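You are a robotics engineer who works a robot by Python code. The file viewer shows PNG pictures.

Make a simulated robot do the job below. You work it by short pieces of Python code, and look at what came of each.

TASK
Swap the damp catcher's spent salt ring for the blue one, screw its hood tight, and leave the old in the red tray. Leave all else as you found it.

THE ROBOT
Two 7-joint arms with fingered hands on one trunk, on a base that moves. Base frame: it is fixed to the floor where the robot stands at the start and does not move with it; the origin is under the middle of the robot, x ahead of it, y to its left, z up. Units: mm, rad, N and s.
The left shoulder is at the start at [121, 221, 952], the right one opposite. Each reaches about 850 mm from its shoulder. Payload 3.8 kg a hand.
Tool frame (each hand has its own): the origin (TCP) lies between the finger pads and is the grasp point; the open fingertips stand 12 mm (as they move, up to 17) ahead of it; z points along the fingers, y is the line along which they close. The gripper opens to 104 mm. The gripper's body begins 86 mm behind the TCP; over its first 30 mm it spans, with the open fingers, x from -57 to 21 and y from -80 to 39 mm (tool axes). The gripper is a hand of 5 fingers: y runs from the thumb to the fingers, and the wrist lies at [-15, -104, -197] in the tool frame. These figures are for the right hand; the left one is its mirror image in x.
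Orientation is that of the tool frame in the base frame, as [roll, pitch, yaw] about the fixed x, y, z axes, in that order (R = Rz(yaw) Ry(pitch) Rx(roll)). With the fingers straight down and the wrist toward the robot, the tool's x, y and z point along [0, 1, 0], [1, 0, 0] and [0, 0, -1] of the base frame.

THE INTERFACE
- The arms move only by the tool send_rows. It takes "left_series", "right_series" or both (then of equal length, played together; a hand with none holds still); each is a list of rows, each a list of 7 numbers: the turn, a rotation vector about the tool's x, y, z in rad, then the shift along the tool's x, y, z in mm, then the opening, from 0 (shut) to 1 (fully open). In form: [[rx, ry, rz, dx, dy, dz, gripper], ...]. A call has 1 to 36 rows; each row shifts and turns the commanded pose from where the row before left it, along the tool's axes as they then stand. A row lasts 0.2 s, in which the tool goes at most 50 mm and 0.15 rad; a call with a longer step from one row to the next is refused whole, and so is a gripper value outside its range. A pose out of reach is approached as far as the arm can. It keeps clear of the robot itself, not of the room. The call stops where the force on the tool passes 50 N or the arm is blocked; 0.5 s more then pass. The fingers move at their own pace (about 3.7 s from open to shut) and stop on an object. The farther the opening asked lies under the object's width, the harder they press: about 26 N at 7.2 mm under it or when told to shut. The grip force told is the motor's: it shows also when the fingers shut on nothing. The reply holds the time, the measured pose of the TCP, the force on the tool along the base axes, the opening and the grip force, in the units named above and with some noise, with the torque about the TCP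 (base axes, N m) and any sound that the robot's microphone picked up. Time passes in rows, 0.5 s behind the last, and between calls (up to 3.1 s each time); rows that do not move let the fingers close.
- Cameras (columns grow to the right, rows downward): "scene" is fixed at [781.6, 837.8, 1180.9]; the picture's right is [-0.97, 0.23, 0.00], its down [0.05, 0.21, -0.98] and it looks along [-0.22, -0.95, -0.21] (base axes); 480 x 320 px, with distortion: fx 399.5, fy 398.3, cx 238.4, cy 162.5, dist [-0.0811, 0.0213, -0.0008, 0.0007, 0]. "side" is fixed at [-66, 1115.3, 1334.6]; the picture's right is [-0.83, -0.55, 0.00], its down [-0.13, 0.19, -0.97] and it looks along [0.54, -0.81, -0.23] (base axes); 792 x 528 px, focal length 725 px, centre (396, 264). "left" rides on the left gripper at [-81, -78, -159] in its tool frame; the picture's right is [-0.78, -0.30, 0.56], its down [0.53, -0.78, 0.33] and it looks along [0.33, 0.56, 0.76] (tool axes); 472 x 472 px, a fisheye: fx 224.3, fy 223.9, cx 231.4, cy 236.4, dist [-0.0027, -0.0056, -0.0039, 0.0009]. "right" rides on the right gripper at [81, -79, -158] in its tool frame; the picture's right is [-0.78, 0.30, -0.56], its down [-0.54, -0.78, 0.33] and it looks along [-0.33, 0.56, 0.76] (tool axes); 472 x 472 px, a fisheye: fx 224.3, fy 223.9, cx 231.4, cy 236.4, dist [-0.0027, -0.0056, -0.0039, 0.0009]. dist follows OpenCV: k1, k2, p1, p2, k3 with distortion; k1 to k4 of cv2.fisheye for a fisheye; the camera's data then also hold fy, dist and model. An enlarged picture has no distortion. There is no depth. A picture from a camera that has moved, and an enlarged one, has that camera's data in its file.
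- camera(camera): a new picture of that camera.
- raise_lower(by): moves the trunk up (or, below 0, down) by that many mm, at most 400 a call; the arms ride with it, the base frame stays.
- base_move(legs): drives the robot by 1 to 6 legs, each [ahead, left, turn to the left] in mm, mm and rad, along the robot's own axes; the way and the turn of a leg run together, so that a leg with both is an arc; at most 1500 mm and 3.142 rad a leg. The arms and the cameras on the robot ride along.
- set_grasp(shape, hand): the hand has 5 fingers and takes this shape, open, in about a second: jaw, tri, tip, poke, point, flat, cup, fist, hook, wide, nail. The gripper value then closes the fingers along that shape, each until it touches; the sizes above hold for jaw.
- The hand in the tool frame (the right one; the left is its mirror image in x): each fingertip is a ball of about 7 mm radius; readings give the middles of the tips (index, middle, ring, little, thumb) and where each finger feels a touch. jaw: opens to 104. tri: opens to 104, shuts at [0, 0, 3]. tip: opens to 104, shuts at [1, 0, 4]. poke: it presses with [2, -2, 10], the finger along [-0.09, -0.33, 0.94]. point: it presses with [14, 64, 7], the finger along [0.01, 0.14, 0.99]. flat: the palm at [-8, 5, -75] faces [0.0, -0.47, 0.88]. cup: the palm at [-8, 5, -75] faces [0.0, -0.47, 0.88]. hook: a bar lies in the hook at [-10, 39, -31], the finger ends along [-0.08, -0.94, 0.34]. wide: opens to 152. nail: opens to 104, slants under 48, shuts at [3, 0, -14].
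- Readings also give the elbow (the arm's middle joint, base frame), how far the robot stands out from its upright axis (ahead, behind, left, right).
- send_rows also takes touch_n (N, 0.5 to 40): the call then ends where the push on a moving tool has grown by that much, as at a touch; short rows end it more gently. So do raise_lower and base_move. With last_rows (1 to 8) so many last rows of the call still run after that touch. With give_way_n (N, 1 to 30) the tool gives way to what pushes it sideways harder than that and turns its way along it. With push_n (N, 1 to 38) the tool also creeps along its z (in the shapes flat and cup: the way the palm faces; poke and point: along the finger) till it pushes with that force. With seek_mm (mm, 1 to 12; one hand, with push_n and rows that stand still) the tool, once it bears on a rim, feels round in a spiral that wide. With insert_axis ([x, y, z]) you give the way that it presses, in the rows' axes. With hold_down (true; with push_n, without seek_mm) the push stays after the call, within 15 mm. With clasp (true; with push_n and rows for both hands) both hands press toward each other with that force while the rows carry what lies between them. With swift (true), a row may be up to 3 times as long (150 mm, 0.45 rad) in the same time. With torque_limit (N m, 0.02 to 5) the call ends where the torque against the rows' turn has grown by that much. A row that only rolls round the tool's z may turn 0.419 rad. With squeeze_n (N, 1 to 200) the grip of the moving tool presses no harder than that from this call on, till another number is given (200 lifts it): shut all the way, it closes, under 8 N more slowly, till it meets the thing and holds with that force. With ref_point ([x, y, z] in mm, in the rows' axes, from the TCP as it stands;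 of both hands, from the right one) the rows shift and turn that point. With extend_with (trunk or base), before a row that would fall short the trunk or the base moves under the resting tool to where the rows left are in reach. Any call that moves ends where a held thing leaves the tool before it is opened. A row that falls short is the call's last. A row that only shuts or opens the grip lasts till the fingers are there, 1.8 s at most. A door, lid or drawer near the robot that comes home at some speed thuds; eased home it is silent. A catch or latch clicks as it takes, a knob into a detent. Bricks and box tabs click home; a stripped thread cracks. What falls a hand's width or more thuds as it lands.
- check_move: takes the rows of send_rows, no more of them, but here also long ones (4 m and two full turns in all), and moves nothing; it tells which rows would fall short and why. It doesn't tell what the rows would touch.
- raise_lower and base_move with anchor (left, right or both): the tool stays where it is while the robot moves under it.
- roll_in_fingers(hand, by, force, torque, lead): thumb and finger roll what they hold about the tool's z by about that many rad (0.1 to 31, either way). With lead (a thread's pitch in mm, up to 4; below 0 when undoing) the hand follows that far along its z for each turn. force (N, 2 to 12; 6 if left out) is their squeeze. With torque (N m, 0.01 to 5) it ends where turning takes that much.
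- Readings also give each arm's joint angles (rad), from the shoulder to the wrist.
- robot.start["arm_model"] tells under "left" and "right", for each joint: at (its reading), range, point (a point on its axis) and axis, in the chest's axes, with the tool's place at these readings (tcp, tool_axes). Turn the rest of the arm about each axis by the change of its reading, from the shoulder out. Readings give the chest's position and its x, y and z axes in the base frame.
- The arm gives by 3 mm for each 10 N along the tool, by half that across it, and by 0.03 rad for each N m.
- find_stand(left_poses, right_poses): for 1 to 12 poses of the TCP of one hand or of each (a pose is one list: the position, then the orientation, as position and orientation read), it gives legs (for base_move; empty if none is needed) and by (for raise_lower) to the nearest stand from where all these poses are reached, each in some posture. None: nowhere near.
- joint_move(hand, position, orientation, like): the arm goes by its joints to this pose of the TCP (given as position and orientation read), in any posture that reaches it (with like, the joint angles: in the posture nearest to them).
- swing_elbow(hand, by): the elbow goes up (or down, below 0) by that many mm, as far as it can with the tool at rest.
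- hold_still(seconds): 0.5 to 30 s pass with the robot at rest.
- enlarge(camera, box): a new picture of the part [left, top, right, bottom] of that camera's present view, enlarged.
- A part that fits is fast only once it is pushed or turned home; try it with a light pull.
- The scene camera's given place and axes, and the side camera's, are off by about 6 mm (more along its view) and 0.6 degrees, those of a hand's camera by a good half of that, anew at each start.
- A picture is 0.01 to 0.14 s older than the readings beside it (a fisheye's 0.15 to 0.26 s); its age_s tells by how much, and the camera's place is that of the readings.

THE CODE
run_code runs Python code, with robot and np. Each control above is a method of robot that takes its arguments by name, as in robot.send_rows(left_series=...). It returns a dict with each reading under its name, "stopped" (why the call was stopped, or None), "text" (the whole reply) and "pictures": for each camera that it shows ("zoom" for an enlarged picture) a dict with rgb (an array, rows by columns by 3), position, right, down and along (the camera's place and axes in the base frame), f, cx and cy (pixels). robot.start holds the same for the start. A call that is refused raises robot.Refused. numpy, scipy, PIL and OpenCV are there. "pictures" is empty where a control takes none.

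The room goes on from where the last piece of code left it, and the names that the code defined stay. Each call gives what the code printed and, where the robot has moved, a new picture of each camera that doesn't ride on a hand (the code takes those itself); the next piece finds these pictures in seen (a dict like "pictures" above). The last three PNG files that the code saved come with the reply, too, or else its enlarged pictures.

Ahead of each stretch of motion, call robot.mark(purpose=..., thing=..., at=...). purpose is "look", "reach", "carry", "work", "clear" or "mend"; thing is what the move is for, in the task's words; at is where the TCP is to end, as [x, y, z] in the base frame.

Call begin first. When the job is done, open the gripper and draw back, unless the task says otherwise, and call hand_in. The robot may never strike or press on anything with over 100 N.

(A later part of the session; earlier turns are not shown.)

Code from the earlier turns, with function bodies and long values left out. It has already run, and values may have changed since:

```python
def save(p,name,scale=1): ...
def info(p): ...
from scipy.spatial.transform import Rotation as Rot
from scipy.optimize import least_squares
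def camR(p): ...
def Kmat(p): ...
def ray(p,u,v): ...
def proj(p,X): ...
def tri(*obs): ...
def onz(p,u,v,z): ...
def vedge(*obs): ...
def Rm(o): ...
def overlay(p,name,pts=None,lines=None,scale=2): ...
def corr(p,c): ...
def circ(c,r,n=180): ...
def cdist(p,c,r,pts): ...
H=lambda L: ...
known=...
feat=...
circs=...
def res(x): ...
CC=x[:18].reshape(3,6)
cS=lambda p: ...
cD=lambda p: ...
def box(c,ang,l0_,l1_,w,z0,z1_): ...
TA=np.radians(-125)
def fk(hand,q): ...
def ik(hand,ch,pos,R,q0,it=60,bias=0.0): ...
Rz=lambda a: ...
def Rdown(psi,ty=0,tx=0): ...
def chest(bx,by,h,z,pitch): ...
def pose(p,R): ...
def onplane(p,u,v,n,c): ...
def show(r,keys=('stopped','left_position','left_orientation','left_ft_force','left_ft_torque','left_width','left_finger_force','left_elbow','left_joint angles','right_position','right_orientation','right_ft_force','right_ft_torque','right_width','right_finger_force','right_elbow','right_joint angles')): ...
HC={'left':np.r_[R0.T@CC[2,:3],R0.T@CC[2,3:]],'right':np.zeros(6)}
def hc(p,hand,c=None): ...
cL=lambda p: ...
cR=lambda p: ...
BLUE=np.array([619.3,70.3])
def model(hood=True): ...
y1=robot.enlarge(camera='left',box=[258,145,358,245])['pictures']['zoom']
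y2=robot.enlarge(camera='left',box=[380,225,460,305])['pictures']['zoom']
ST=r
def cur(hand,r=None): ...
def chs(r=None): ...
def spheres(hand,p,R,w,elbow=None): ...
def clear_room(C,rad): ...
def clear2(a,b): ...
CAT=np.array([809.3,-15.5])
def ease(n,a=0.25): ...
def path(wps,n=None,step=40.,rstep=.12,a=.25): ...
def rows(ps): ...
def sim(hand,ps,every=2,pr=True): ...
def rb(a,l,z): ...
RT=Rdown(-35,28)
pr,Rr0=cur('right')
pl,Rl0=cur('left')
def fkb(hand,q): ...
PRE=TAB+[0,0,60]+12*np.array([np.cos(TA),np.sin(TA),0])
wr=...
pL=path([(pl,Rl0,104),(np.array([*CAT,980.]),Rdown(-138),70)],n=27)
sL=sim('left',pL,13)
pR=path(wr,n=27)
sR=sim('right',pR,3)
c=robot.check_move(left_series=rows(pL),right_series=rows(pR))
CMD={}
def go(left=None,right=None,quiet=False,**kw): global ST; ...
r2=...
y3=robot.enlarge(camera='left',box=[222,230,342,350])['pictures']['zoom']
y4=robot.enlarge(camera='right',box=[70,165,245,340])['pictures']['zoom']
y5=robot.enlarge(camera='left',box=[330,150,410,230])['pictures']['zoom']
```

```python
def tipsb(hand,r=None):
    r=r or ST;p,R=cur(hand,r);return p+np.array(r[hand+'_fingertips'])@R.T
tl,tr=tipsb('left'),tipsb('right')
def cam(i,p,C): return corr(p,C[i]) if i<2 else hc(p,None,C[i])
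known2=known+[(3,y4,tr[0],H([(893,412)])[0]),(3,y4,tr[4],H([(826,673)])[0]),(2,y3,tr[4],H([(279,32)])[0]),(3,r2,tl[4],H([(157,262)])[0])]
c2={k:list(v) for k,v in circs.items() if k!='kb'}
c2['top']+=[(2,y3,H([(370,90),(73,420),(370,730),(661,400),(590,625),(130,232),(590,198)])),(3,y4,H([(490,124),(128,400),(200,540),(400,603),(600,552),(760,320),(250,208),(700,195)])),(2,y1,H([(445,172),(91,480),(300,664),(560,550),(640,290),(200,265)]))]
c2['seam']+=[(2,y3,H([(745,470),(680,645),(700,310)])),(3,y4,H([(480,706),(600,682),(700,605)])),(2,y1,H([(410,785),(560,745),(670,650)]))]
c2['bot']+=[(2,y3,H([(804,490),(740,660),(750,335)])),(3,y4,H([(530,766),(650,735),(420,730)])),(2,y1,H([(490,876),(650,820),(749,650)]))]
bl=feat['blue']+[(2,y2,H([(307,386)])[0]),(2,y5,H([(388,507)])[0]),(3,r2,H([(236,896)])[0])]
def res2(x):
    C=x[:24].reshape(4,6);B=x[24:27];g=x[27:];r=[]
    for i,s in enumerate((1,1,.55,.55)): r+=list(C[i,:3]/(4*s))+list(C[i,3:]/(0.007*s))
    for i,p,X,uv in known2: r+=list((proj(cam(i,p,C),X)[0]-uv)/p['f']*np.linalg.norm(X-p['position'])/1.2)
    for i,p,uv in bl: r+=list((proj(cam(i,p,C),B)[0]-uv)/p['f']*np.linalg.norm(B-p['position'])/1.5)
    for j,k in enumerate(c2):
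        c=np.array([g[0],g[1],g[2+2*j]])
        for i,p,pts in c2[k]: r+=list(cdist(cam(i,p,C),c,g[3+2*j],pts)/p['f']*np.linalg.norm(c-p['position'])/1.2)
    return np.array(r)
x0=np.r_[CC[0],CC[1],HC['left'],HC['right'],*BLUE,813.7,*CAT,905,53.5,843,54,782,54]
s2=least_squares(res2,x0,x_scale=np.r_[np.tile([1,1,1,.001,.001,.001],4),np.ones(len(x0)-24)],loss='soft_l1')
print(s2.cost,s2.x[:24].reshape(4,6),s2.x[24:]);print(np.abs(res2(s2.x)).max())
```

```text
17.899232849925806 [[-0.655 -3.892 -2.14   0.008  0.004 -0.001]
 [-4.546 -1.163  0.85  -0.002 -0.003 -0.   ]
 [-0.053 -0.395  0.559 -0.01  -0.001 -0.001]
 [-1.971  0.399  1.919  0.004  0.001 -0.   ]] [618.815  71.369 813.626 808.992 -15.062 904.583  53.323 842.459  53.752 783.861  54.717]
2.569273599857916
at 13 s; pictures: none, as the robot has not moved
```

```python
C_=s2.x[:24].reshape(4,6);CC[0],CC[1]=C_[0],C_[1];HC['left'],HC['right']=C_[2],C_[3]
CAT=s2.x[27:29].copy();BLUE=s2.x[24:26].copy()
TAB=np.r_[CAT+75*np.array([np.cos(TA),np.sin(TA)]),813]
def knob(psi,z,w,c=None):
    R=Rdown(psi);c=CAT if c is None else c;return (np.array([c[0],c[1],z])-1.8*R[:,0],R,w)
def here(hand,w=None): return (*cur(hand),CMD[hand][2] if w is None else w)
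def grip(ps,w,n=1): return ps+[(ps[-1][0],ps[-1][1],w)]*n
robot.mark(purpose='reach',thing="damp catcher's tab and its hood's knob",at=[809,-15,922])
pL=path([here('left'),knob(-138,922.5,61)],n=7,a=.35);pR=path([here('right'),(TAB,RT,34)],n=7,a=.35)
r=go(pL,pR,quiet=True);print(r['stopped'],r['left_ft_force'],r['right_ft_force'],r['left_position'],r['right_position'],TAB)
if not r['stopped'] and np.linalg.norm(r['left_ft_force'])<3 and np.linalg.norm(r['right_ft_force'])<3:
    r=go(grip([here('left')],37,3),grip([here('right')],0,3));print(r['left_fingertips'],r['right_fingertips'])
def look(m=None):
    global il,ir
    il=robot.camera(camera='left')['pictures']['left'];ir=robot.camera(camera='right')['pictures']['right']
    overlay(cL(il),'a.png',lines=m);overlay(cR(ir),'b.png',lines=m)
look();s_=robot.enlarge(camera='scene',box=[85,165,205,275])['pictures']['zoom'];save(s_,'c.png',2)
```

```text
None [-0.3, 0.5, -0.1] [0.4, -0.2, -0.1] [808.0, -13.7, 923.6] [766.0, -77.2, 812.7] [765.973 -76.498 813.   ]
clock: 16.6
left_position: [807.8, -14.0, 923.9]
left_orientation: [3.135, -0.003, -0.836]
left_ft_force: [-0.1, -0.9, 1.3]
left_mean force: [-0.04, 0.02, 0.51]
left_ft_torque: [-0.01, 0.02, -0.02]
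left_width: 38.8
left_finger_force: 5.6
left_touch: [[-4.4, 22.6, 4.4], [9.4, 23.2, 6.7], -, -, [-0.3, -20.9, 3.4]]
left_joint angles: [1.356, 0.627, -1.203, 1.229, 1.803, -1.264, -1.005]
left_elbow: [833.9, 369.5, 1107.7]
right_position: [765.8, -77.1, 813.2]
right_orientation: [3.139, -0.492, 0.964]
right_ft_force: [1.0, 1.4, 0.3]
right_mean force: [-0.11, -0.02, 0.29]
right_ft_torque: [0.03, -0.09, 0.08]
right_width: 6.3
right_finger_force: 26.2
right_touch: [[5.4, 4.7, 3.8], [-12.4, 5.3, 4.2], [-24.2, 4.4, 6.5], -, [0.0, -10.4, 3.1]]
right_joint angles: [0.827, 0.169, -0.719, 1.185, 0.831, -0.925, 0.342]
right_elbow: [318.5, 24.1, 972.8]
left joints allow a turn about the tool's z of: [0.873, -3.665]
right joints allow a turn about the tool's z of: [1.396, -0.873]
chest position: [368.6, 372.8, 1179.5]
[[-6.2, 28.4, 4.4], [10.5, 27.4, 3.2], [26.5, 22.1, 0.8], [42.3, 22.9, -11.9], [-0.4, -27.6, 3.2]] [[4.8, 8.6, 4.0], [-11.7, 9.9, 3.8], [-26.2, 6.1, 1.0], [-43.3, 4.9, -12.1], [0.0, -15.1, 2.9]]
at 17 s; pictures: scene, side, a.png, b.png, c.png
```

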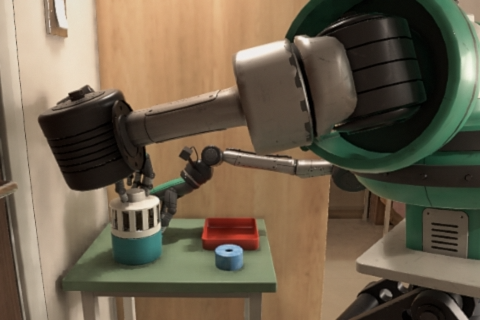

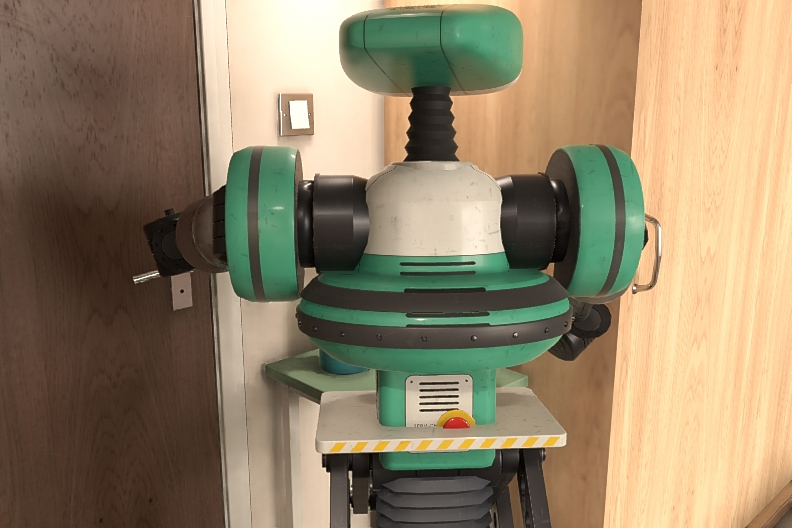

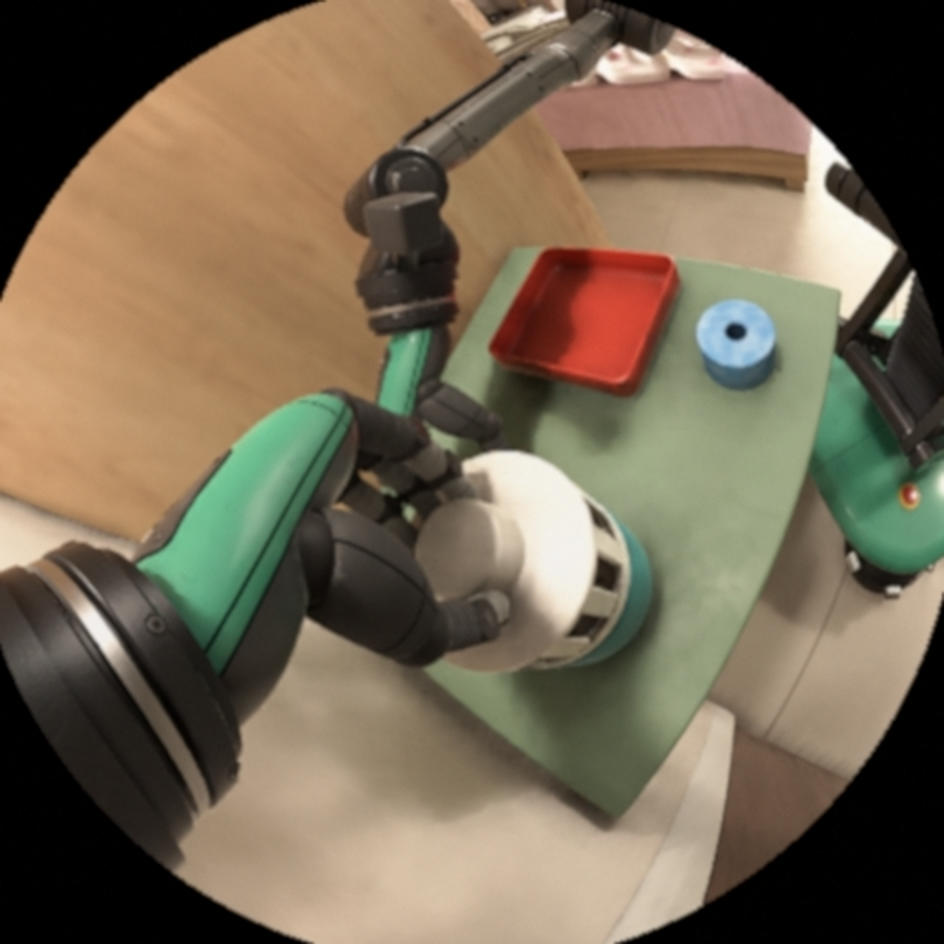

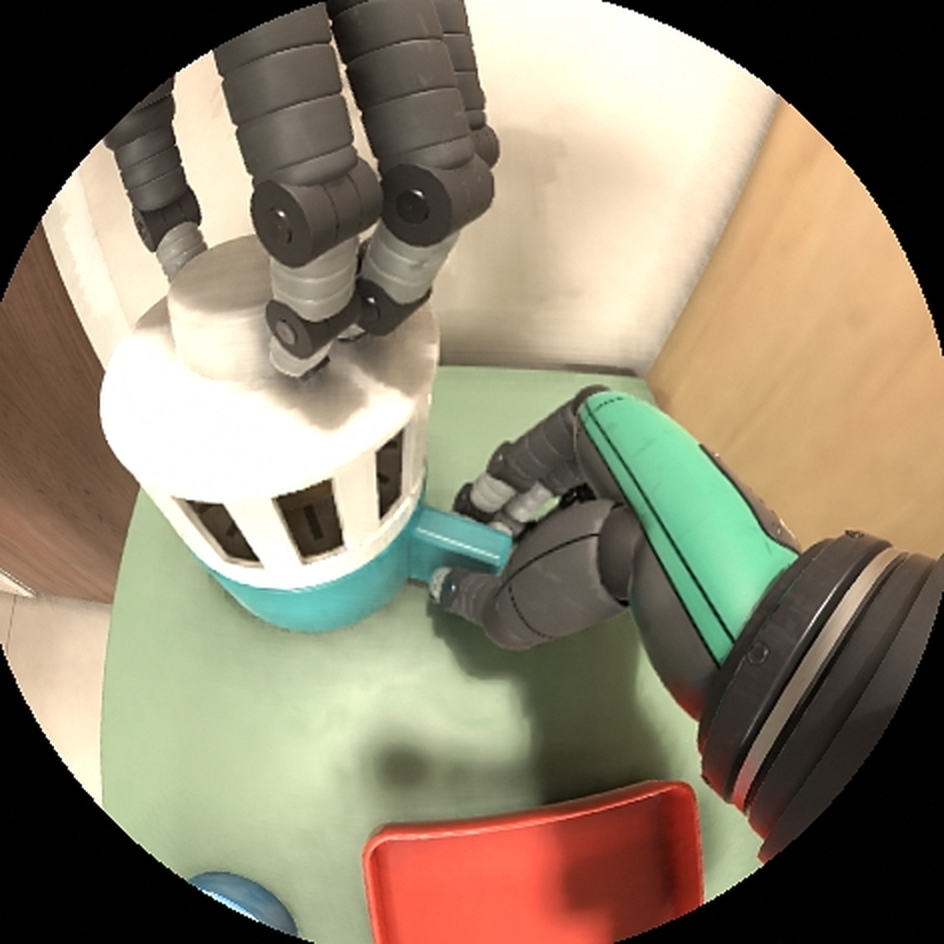

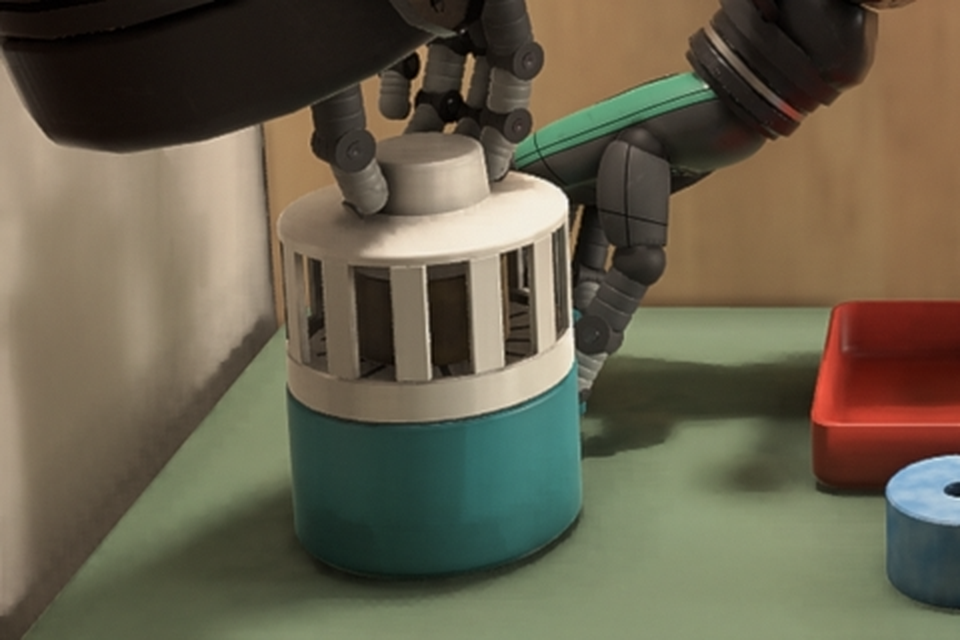

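```python
REF=robot.enlarge(camera='scene',box=[96,195,176,270])['pictures']['zoom'];REFR=robot.enlarge(camera='right',box=[70,190,230,350])['pictures']['zoom']
def twist(hand,c,deg,dz,w,n,a=.25,start=None):
    p,R,_=start or here(hand);c=np.array([c[0],c[1],p[2]])
    return [(p,R,w)]+[(c+Rz(deg*s)@(p-c)+[0,0,dz*s],Rz(deg*s)@R,w) for s in ease(n,a)]
def psi(hand): R=cur(hand)[1];return np.degrees(np.arctan2(R[1,1],R[0,1]))
robot.mark(purpose='work',thing="damp catcher's hood",at=[809,-16,925])
r=go(grip([here('left')],28,1),quiet=True);print(r['left_finger_force'],r['left_width'],r['left_touch'])
r=go(twist('left',CAT,128,1.4,28,16,.3),torque_limit=1.3);print(psi('left'))
def sz(name='c.png'):
    global s_
    s_=robot.enlarge(camera='scene',box=[85,165,205,275])['pictures']['zoom'];save(s_,name,2)
look();sz()
```

```text
25.7 34.5 [[-5.1, 24.4, 5.6], [9.5, 23.4, 4.9], None, None, [0.6, -19.5, 3.3]]
clock: 21.0
left_position: [809.5, -19.8, 926.2]
left_orientation: [3.132, -0.003, 1.397]
left_ft_force: [-0.4, -0.4, -1.9]
left_ft_torque: [0.03, 0.06, -0.02]
left_width: 33.9
left_finger_force: 23.1
left_touch: [[-5.0, 23.4, 5.3], [10.1, 22.4, 4.7], -, -, [-0.1, -20.8, 3.8]]
left_joint angles: [1.393, 0.464, -1.356, 1.56, 0.663, -1.78, 1.714]
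left_elbow: [811.3, 326.1, 1104.0]
right_ft_force: [0.6, -0.6, 0.7]
right_ft_torque: [-0.03, -0.15, 0.03]
left joints allow a turn about the tool's z of: [2.967, -1.396]
chest position: [368.9, 372.6, 1179.4]
-9.959444924022492
at 21 s; pictures: scene, side, a.png, b.png, c.png
```

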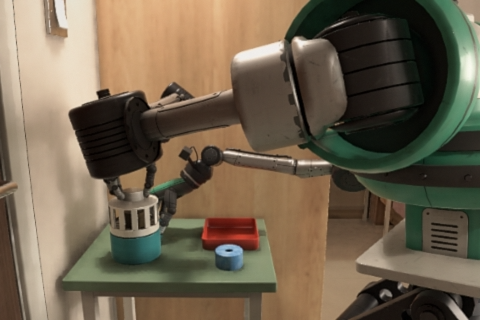

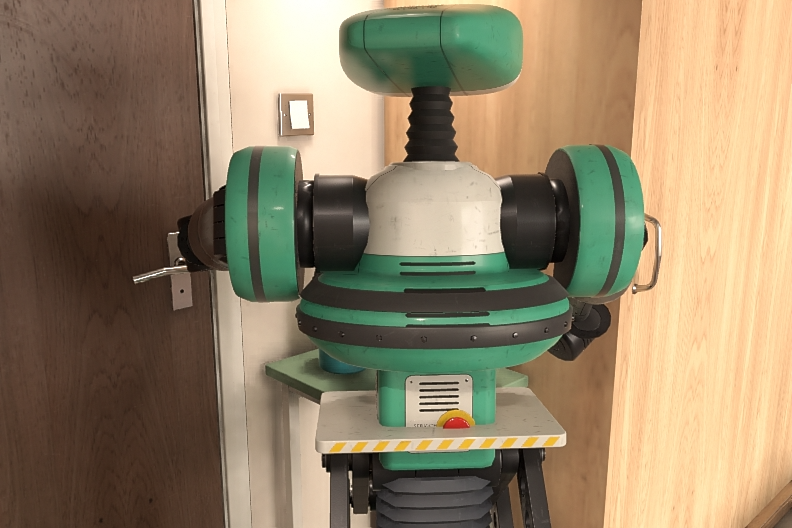

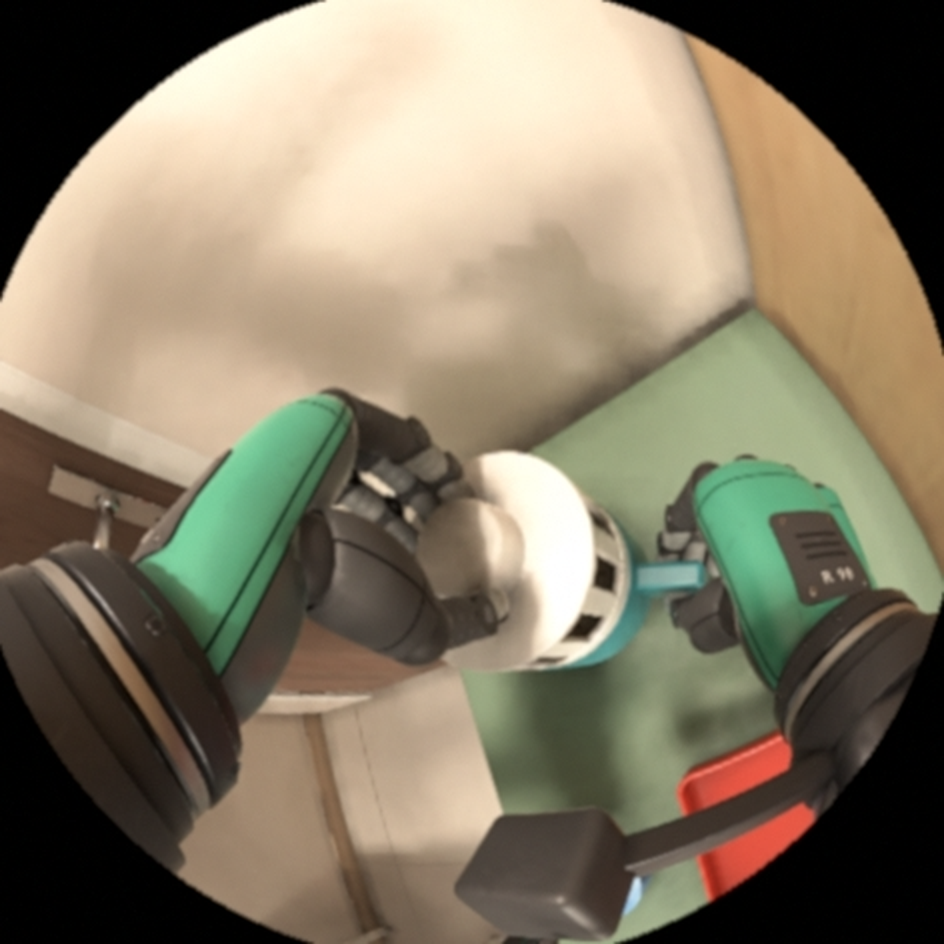

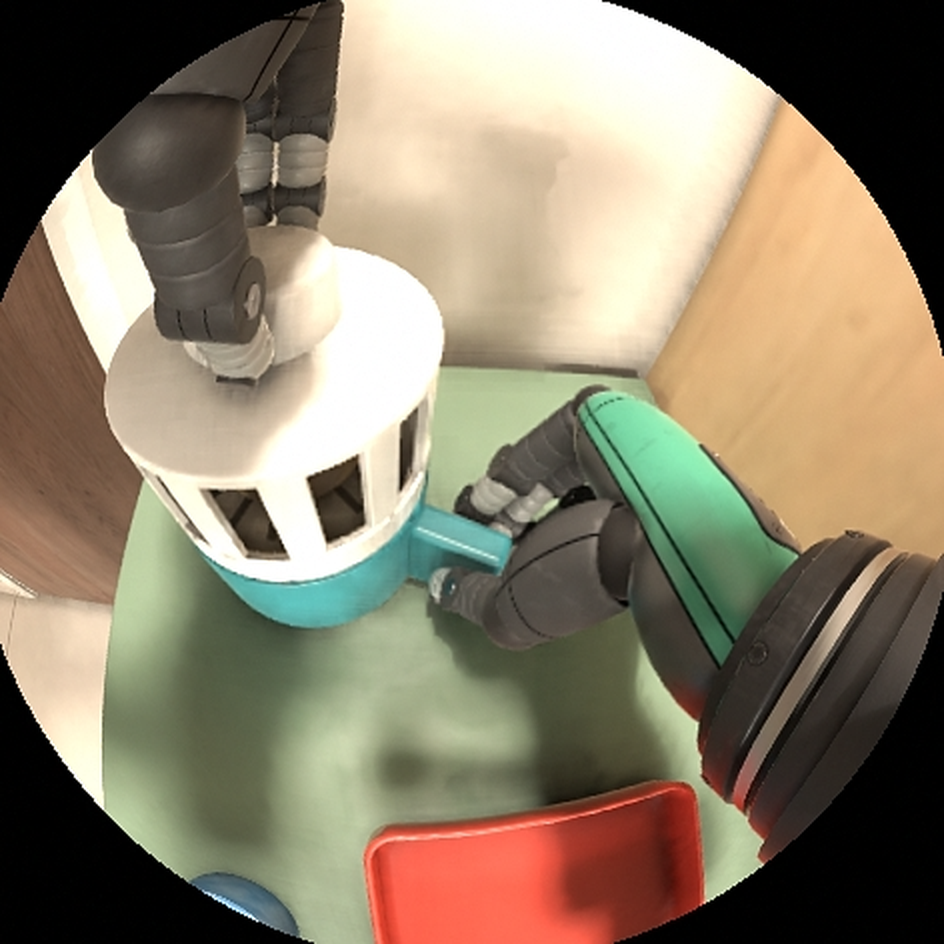

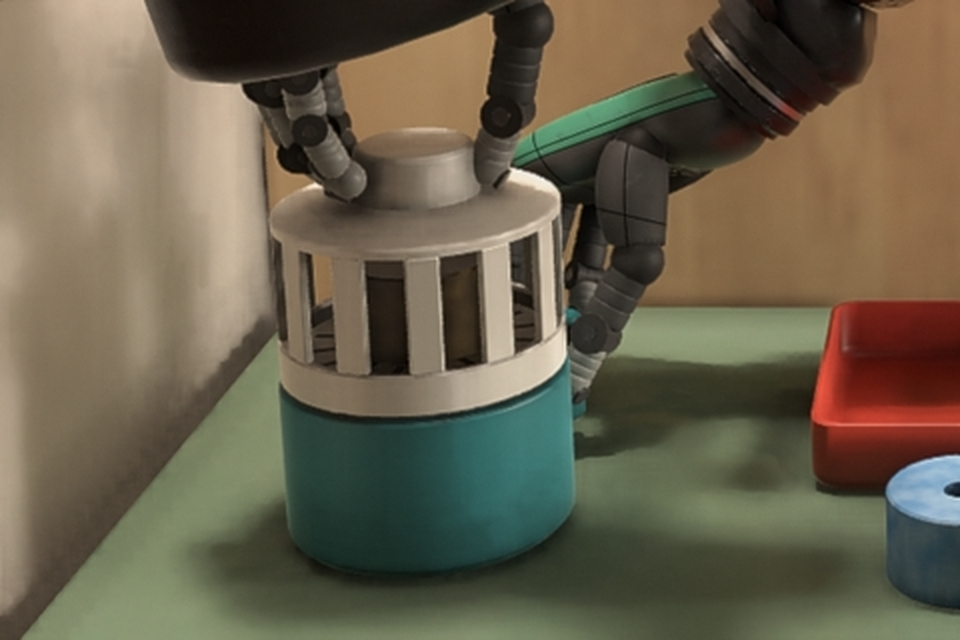

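```python
def line(hand,d,n,w=None,still=0):
    p,R,w=here(hand,w);ps=[(p+np.array(d,float)*i/n,R,w) for i in range(n+1)];return ps+[ps[-1]]*still
def seam(name='c.png'):
    global s_
    s_=robot.enlarge(camera='scene',box=[96,195,176,270])['pictures']['zoom'];save(s_,name,2)
seam('b.png');save(REF,'a.png',2)
r=go(line('left',[0,0,2.5],2,still=3),touch_n=3);seam()
```

```text
clock: 22.2
left_position: [809.3, -18.8, 925.4]
left_orientation: [3.134, -0.005, 1.397]
left_ft_force: [-1.3, -1.2, -4.5]
left_mean force: [-1.99, -0.32, -3.58]
left_ft_torque: [0.0, 0.06, 0.01]
left_width: 33.8
left_finger_force: 22.5
left_touch: [[-3.9, 23.2, 4.8], [10.2, 22.7, 4.9], -, -, [0.6, -21.5, 4.2]]
left_joint angles: [1.393, 0.464, -1.354, 1.559, 0.665, -1.78, 1.709]
left_elbow: [814.3, 325.6, 1105.5]
right_ft_force: [0.4, 1.4, 2.4]
right_ft_torque: [0.0, -0.08, -0.02]
left joints allow a turn about the tool's z of: [2.967, -1.396]
chest position: [368.9, 372.6, 1179.3]
at 22 s; pictures: scene, side, b.png, a.png, c.png
```

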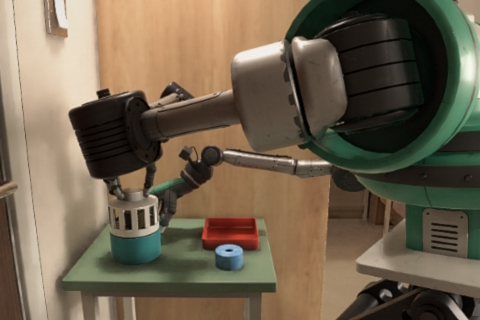

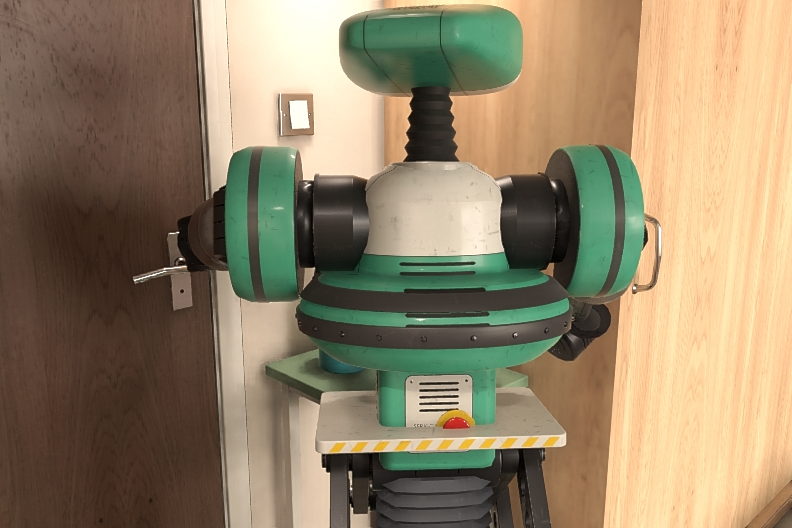

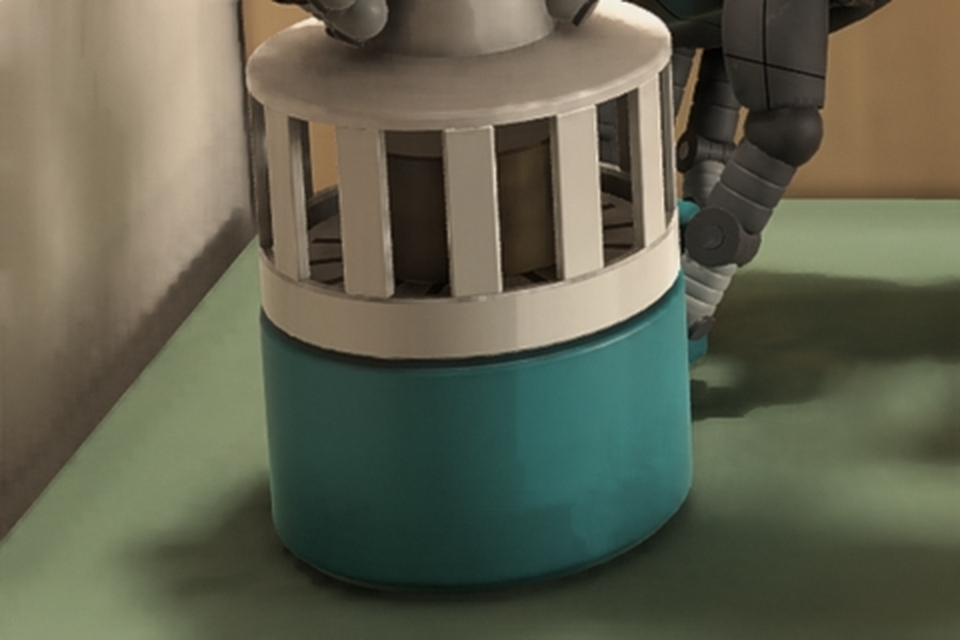

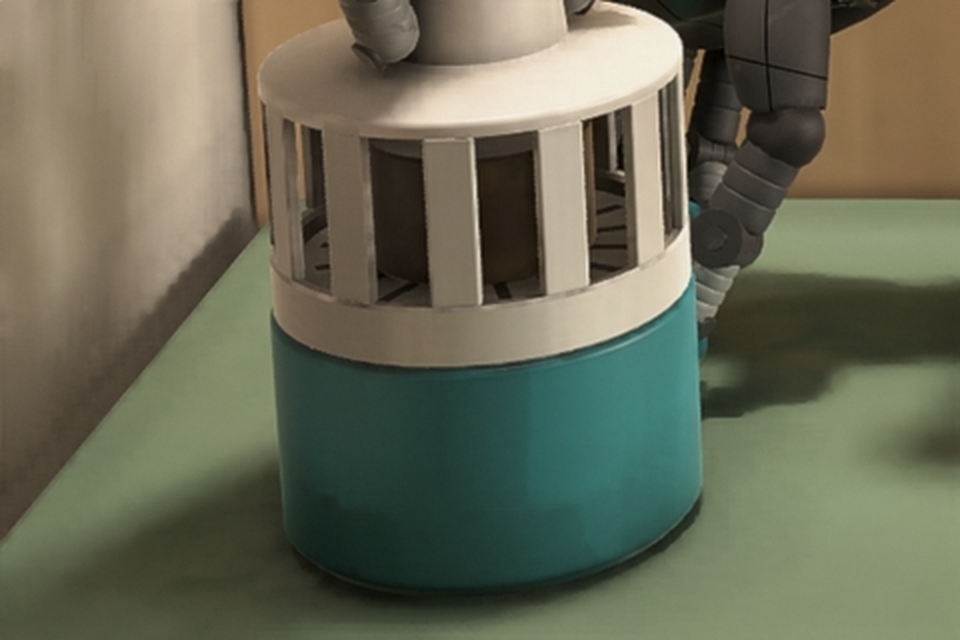

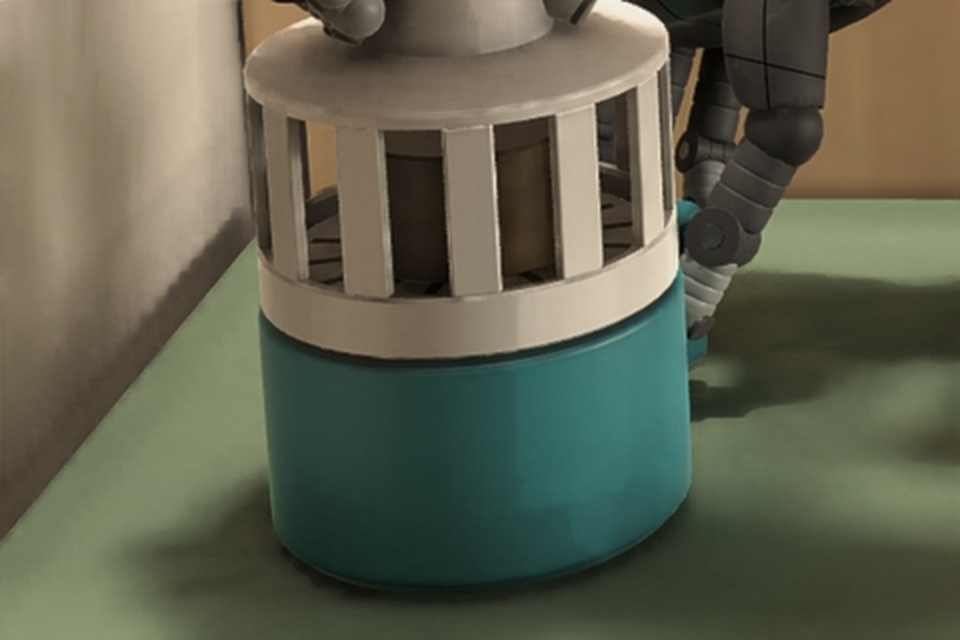

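```python
AX=np.array([810.6,-17.3])
def back(deg_to,z,w0=52,w1=54,n=11):
    p,R,_=here('left');d=deg_to-psi('left');tgt=knob(deg_to,z,w1,AX)[0]-1.0*Rdown(deg_to)[:,1]
    return [(p,R,w0),(p,R,w0)]+[(p+(tgt-p)*s,Rz(d*s)@R,w1) for s in ease(n,.3)]
robot.mark(purpose='work',thing="damp catcher's hood",at=[810,-18,927])
r=go(back(-138,922.3,56,56),quiet=True);print(r['stopped'],r['left_position'],CMD['left'][0],r['left_ft_force'],r['left_width'],psi('left'))
CAT=AX.copy();look(model());seam()
```

```text
None [809.5, -14.2, 923.6] [810.139 -15.293 922.3  ] [-0.4, 0.0, 0.2] 55.9 -138.36127950945703
at 27 s; pictures: scene, side, a.png, b.png, c.png
```

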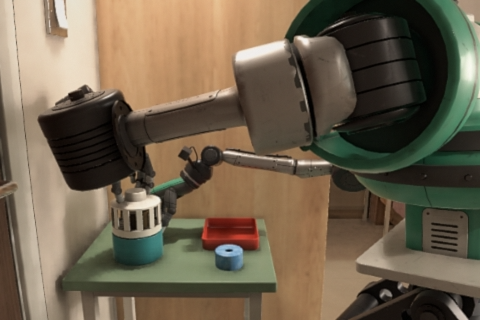

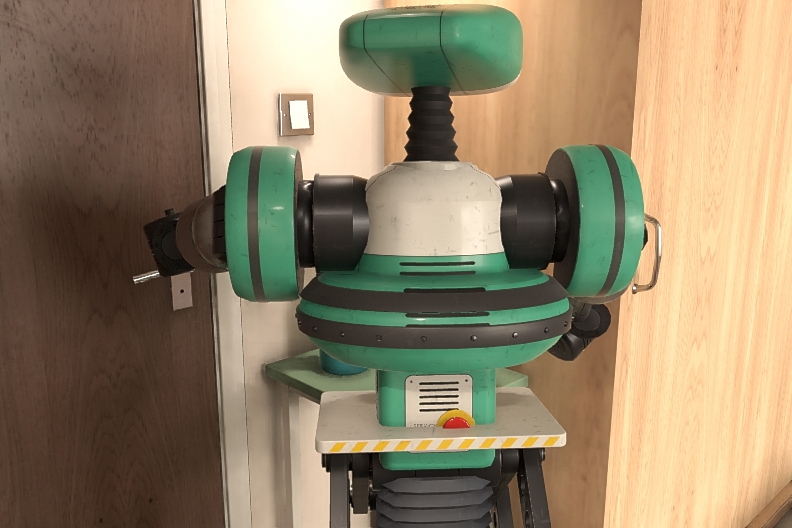

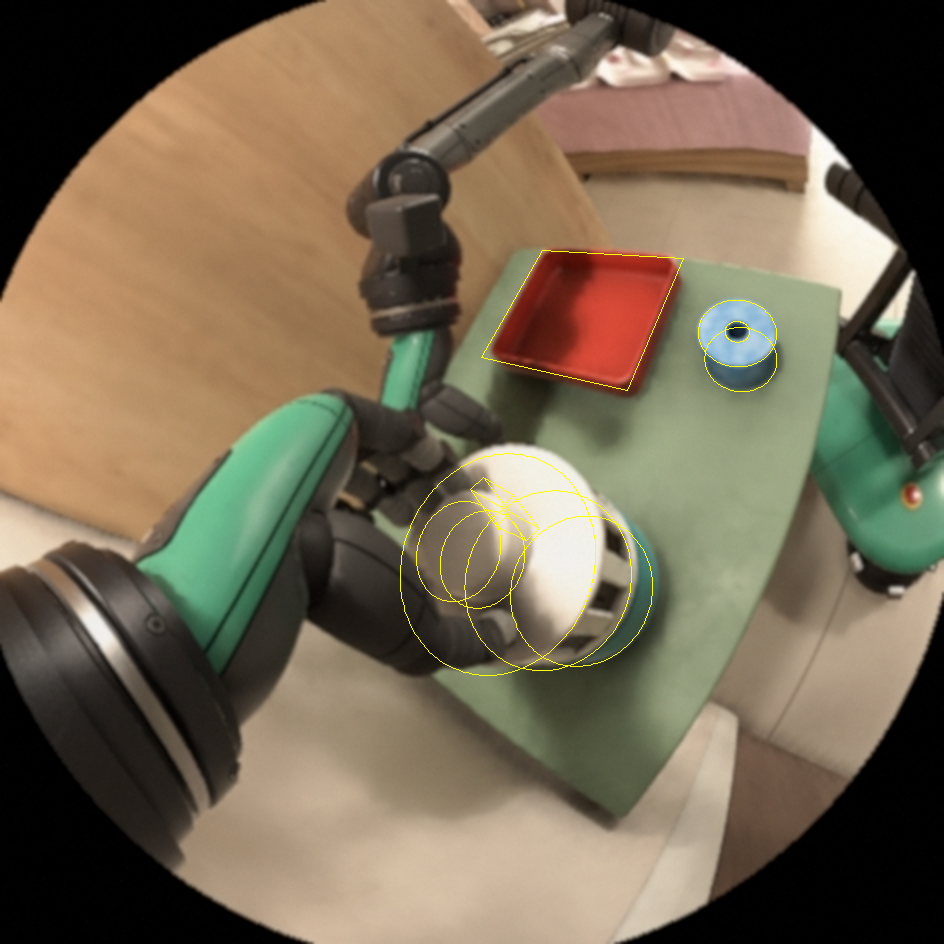

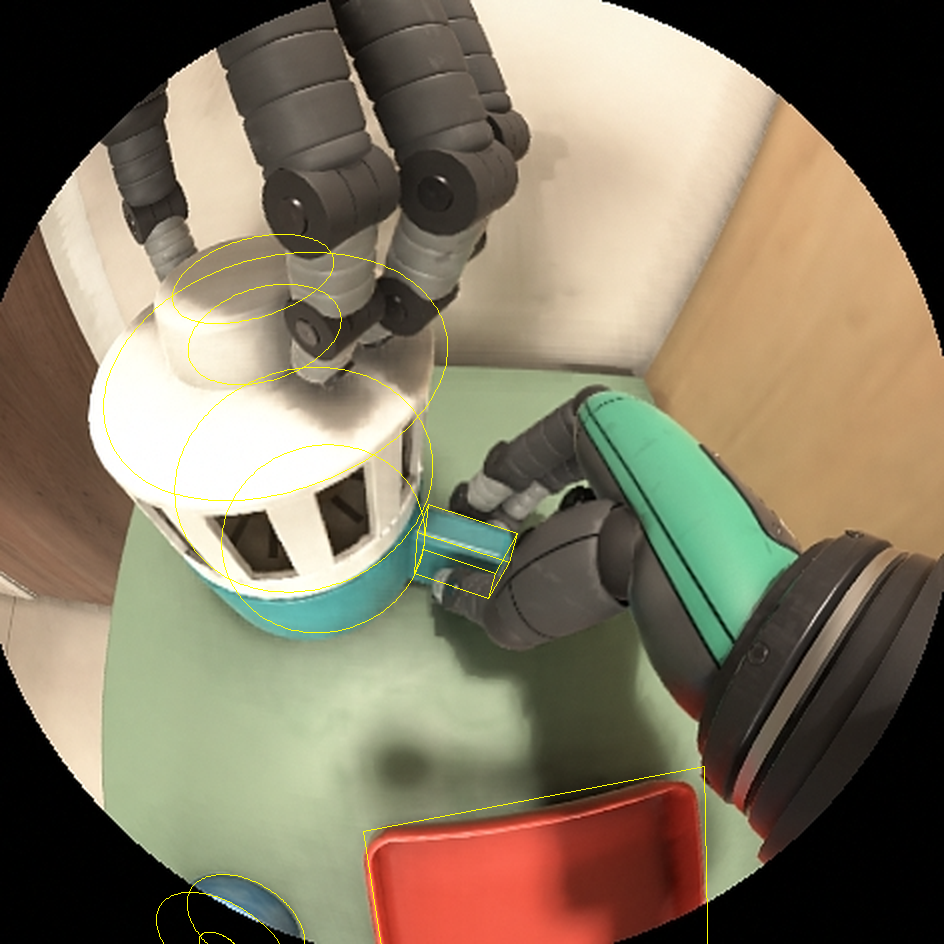

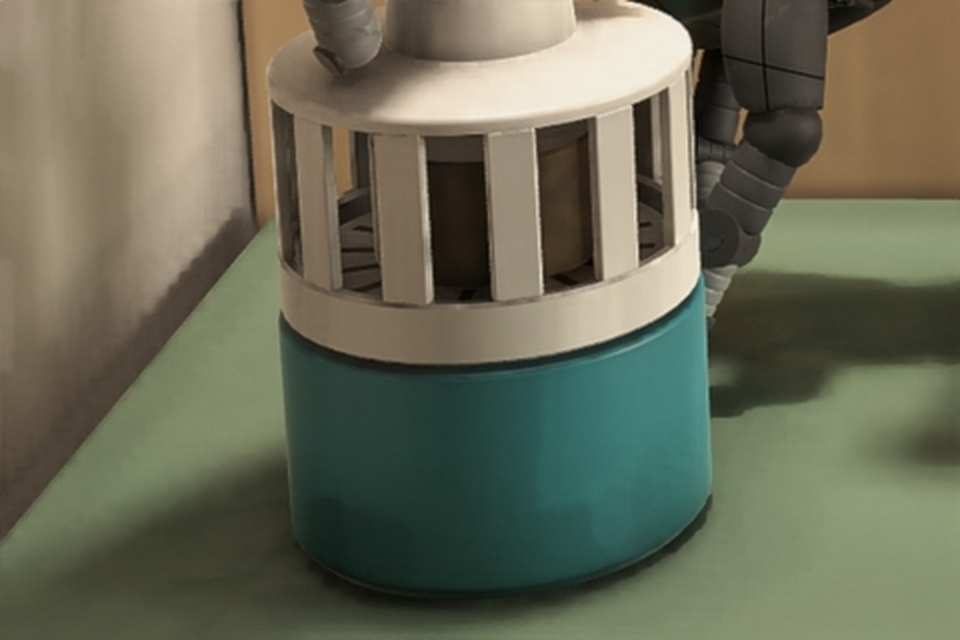

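```python
AX=np.array([807.5,-14.3]);CAT=AX.copy()
def closeon(deg,z,w=28):
    p,R,w0=here('left');tgt=knob(deg,z,w,AX)[0]-1.0*Rdown(deg)[:,1]
    return [(p,R,w0),(tgt,R,w),(tgt,R,w),(tgt,R,w),(tgt,R,w)]
r=go(closeon(-138,923.6),quiet=True);print(r['left_position'],r['left_finger_force'],r['left_width'],r['left_touch'],r['left_ft_force'])
ps=twist('left',AX,128,1.3,28,12,.3,start=CMD['left']);e=ps[-1];ps+=[(e[0]+[0,0,2.5],e[1],28)]*3
r=go(ps,torque_limit=1.0);print(psi('left'));look();seam()
```

```text
[807.0, -13.4, 923.3] 25.8 36.1 [[-5.9, 23.6, 5.0], [9.4, 21.8, 5.0], None, None, [0.3, -20.2, 1.8]] [0.5, 1.6, 2.4]
clock: 31.4
left_position: [806.3, -16.0, 926.3]
left_orientation: [3.126, -0.013, 1.392]
left_ft_force: [-0.7, 1.6, -2.5]
left_mean force: [0.24, 1.57, -1.88]
left_ft_torque: [0.02, 0.03, 0.0]
left_width: 34.7
left_finger_force: 25.7
left_touch: [[-6.1, 25.3, 4.3], [9.0, 22.2, 3.8], -, -, [-0.7, -20.1, 2.7]]
left_joint angles: [1.401, 0.464, -1.365, 1.574, 0.668, -1.794, 1.717]
left_elbow: [809.9, 328.3, 1108.6]
right_ft_force: [0.0, -1.9, 0.2]
right_ft_torque: [0.02, 0.01, -0.05]
left joints allow a turn about the tool's z of: [3.142, -1.396]
chest position: [368.0, 372.3, 1180.2]
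-10.255889643964288
at 31 s; pictures: scene, side, a.png, b.png, c.png
```

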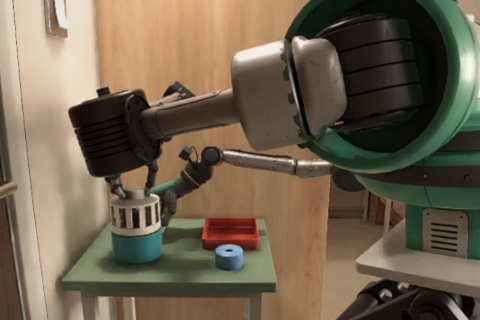

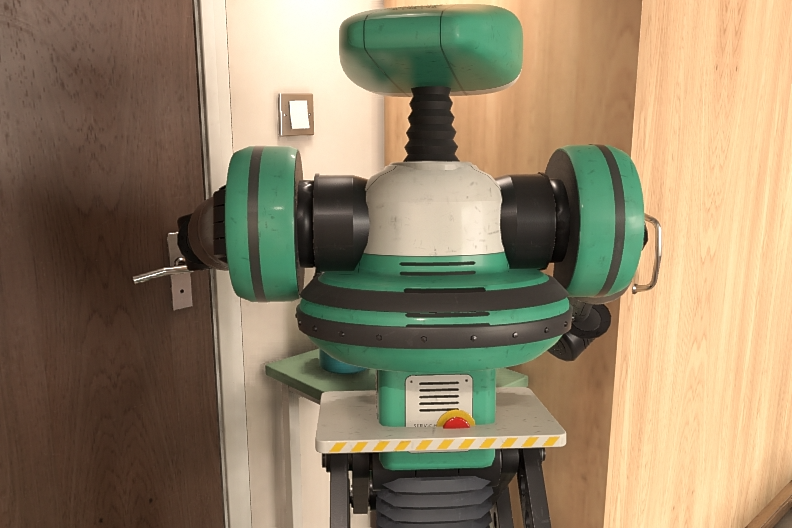

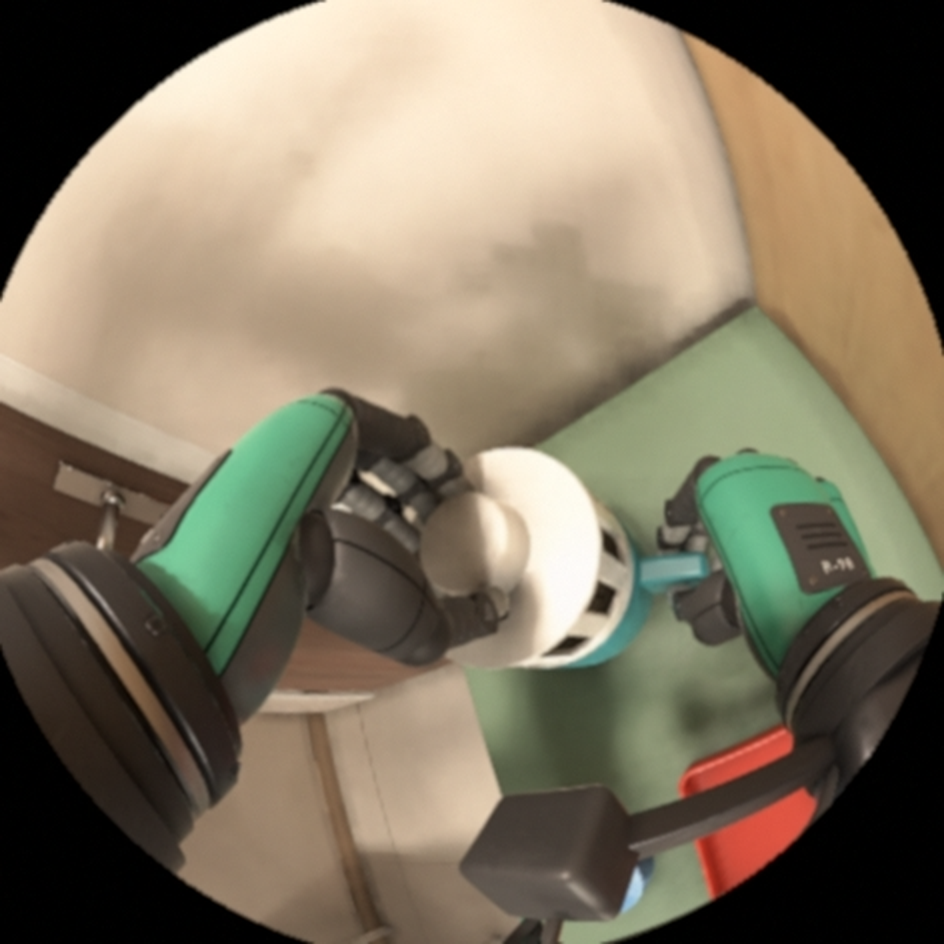

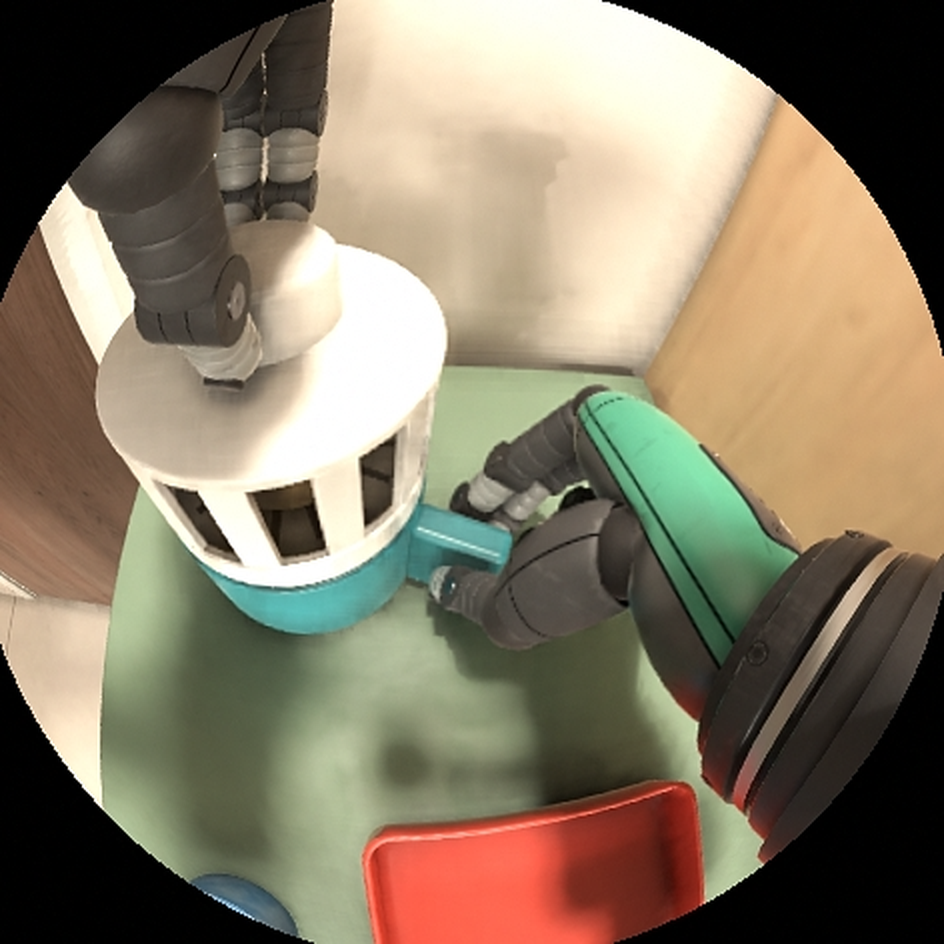

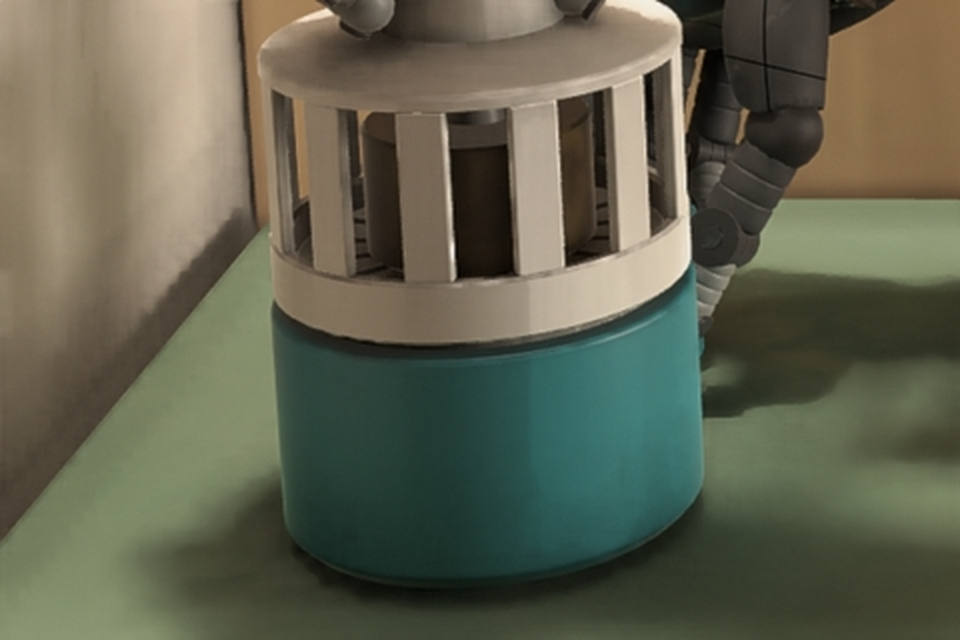

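```python
def stroke_off(zg):
    p,R,_=here('left');p0=(p,R,28);p=p-[0,0,2.0];d=-138-psi('left');tgt=knob(-138,zg,56,AX)[0]-1.3*Rdown(-138)[:,1]+1.0*Rdown(-138)[:,0]
    ps=[p0,(p,R,28),(p,R,56)]+[(p+(tgt-p)*s,Rot.from_rotvec(s*Rot.from_matrix(Rdown(-138)@R.T).as_rotvec()).as_matrix()@R,56) for s in ease(11,.3)]
    r=go(grip(ps,28,1),quiet=True);print(r['stopped'],r['left_position'],tgt,r['left_finger_force'],r['left_width'],r['left_touch'],r['left_ft_force'])
    if r['stopped']:return r
    seam('b.png')
    ps=twist('left',AX,128,1.3,28,12,.3);e=ps[-1];ps+=[(e[0]+[0,0,2.5],e[1],28)]*3
    return go(ps,torque_limit=1.0)
try:
    r=stroke_off(924.6);print(psi('left'));seam()
except robot.Refused as e: print(e)
```

```text
None [807.9, -13.3, 926.2] [807.931 -12.836 924.6  ] 25.7 34.7 [[-4.3, 24.0, 4.6], [9.1, 23.3, 5.1], None, None, [-0.7, -21.1, 2.8]] [0.2, 1.8, 0.2]
clock: 39.6
left_position: [805.9, -16.5, 927.5]
left_orientation: [3.131, -0.016, 1.4]
left_ft_force: [-0.5, 1.0, -2.8]
left_mean force: [-0.86, 0.38, -2.89]
left_ft_torque: [-0.01, 0.08, 0.01]
left_width: 34.7
left_finger_force: 24.3
left_touch: [[-4.6, 23.4, 4.6], [9.8, 22.4, 3.6], -, -, [-0.9, -20.6, 3.1]]
left_joint angles: [1.438, 0.468, -1.412, 1.567, 0.712, -1.78, 1.745]
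left_elbow: [810.8, 322.7, 1114.2]
right_ft_force: [-0.2, -1.4, 0.8]
right_ft_torque: [-0.01, -0.02, -0.07]
left joints allow a turn about the tool's z of: [3.142, -1.396]
chest position: [368.0, 372.4, 1180.5]
-9.795619259981814
at 40 s; pictures: scene, side, b.png, c.png
```

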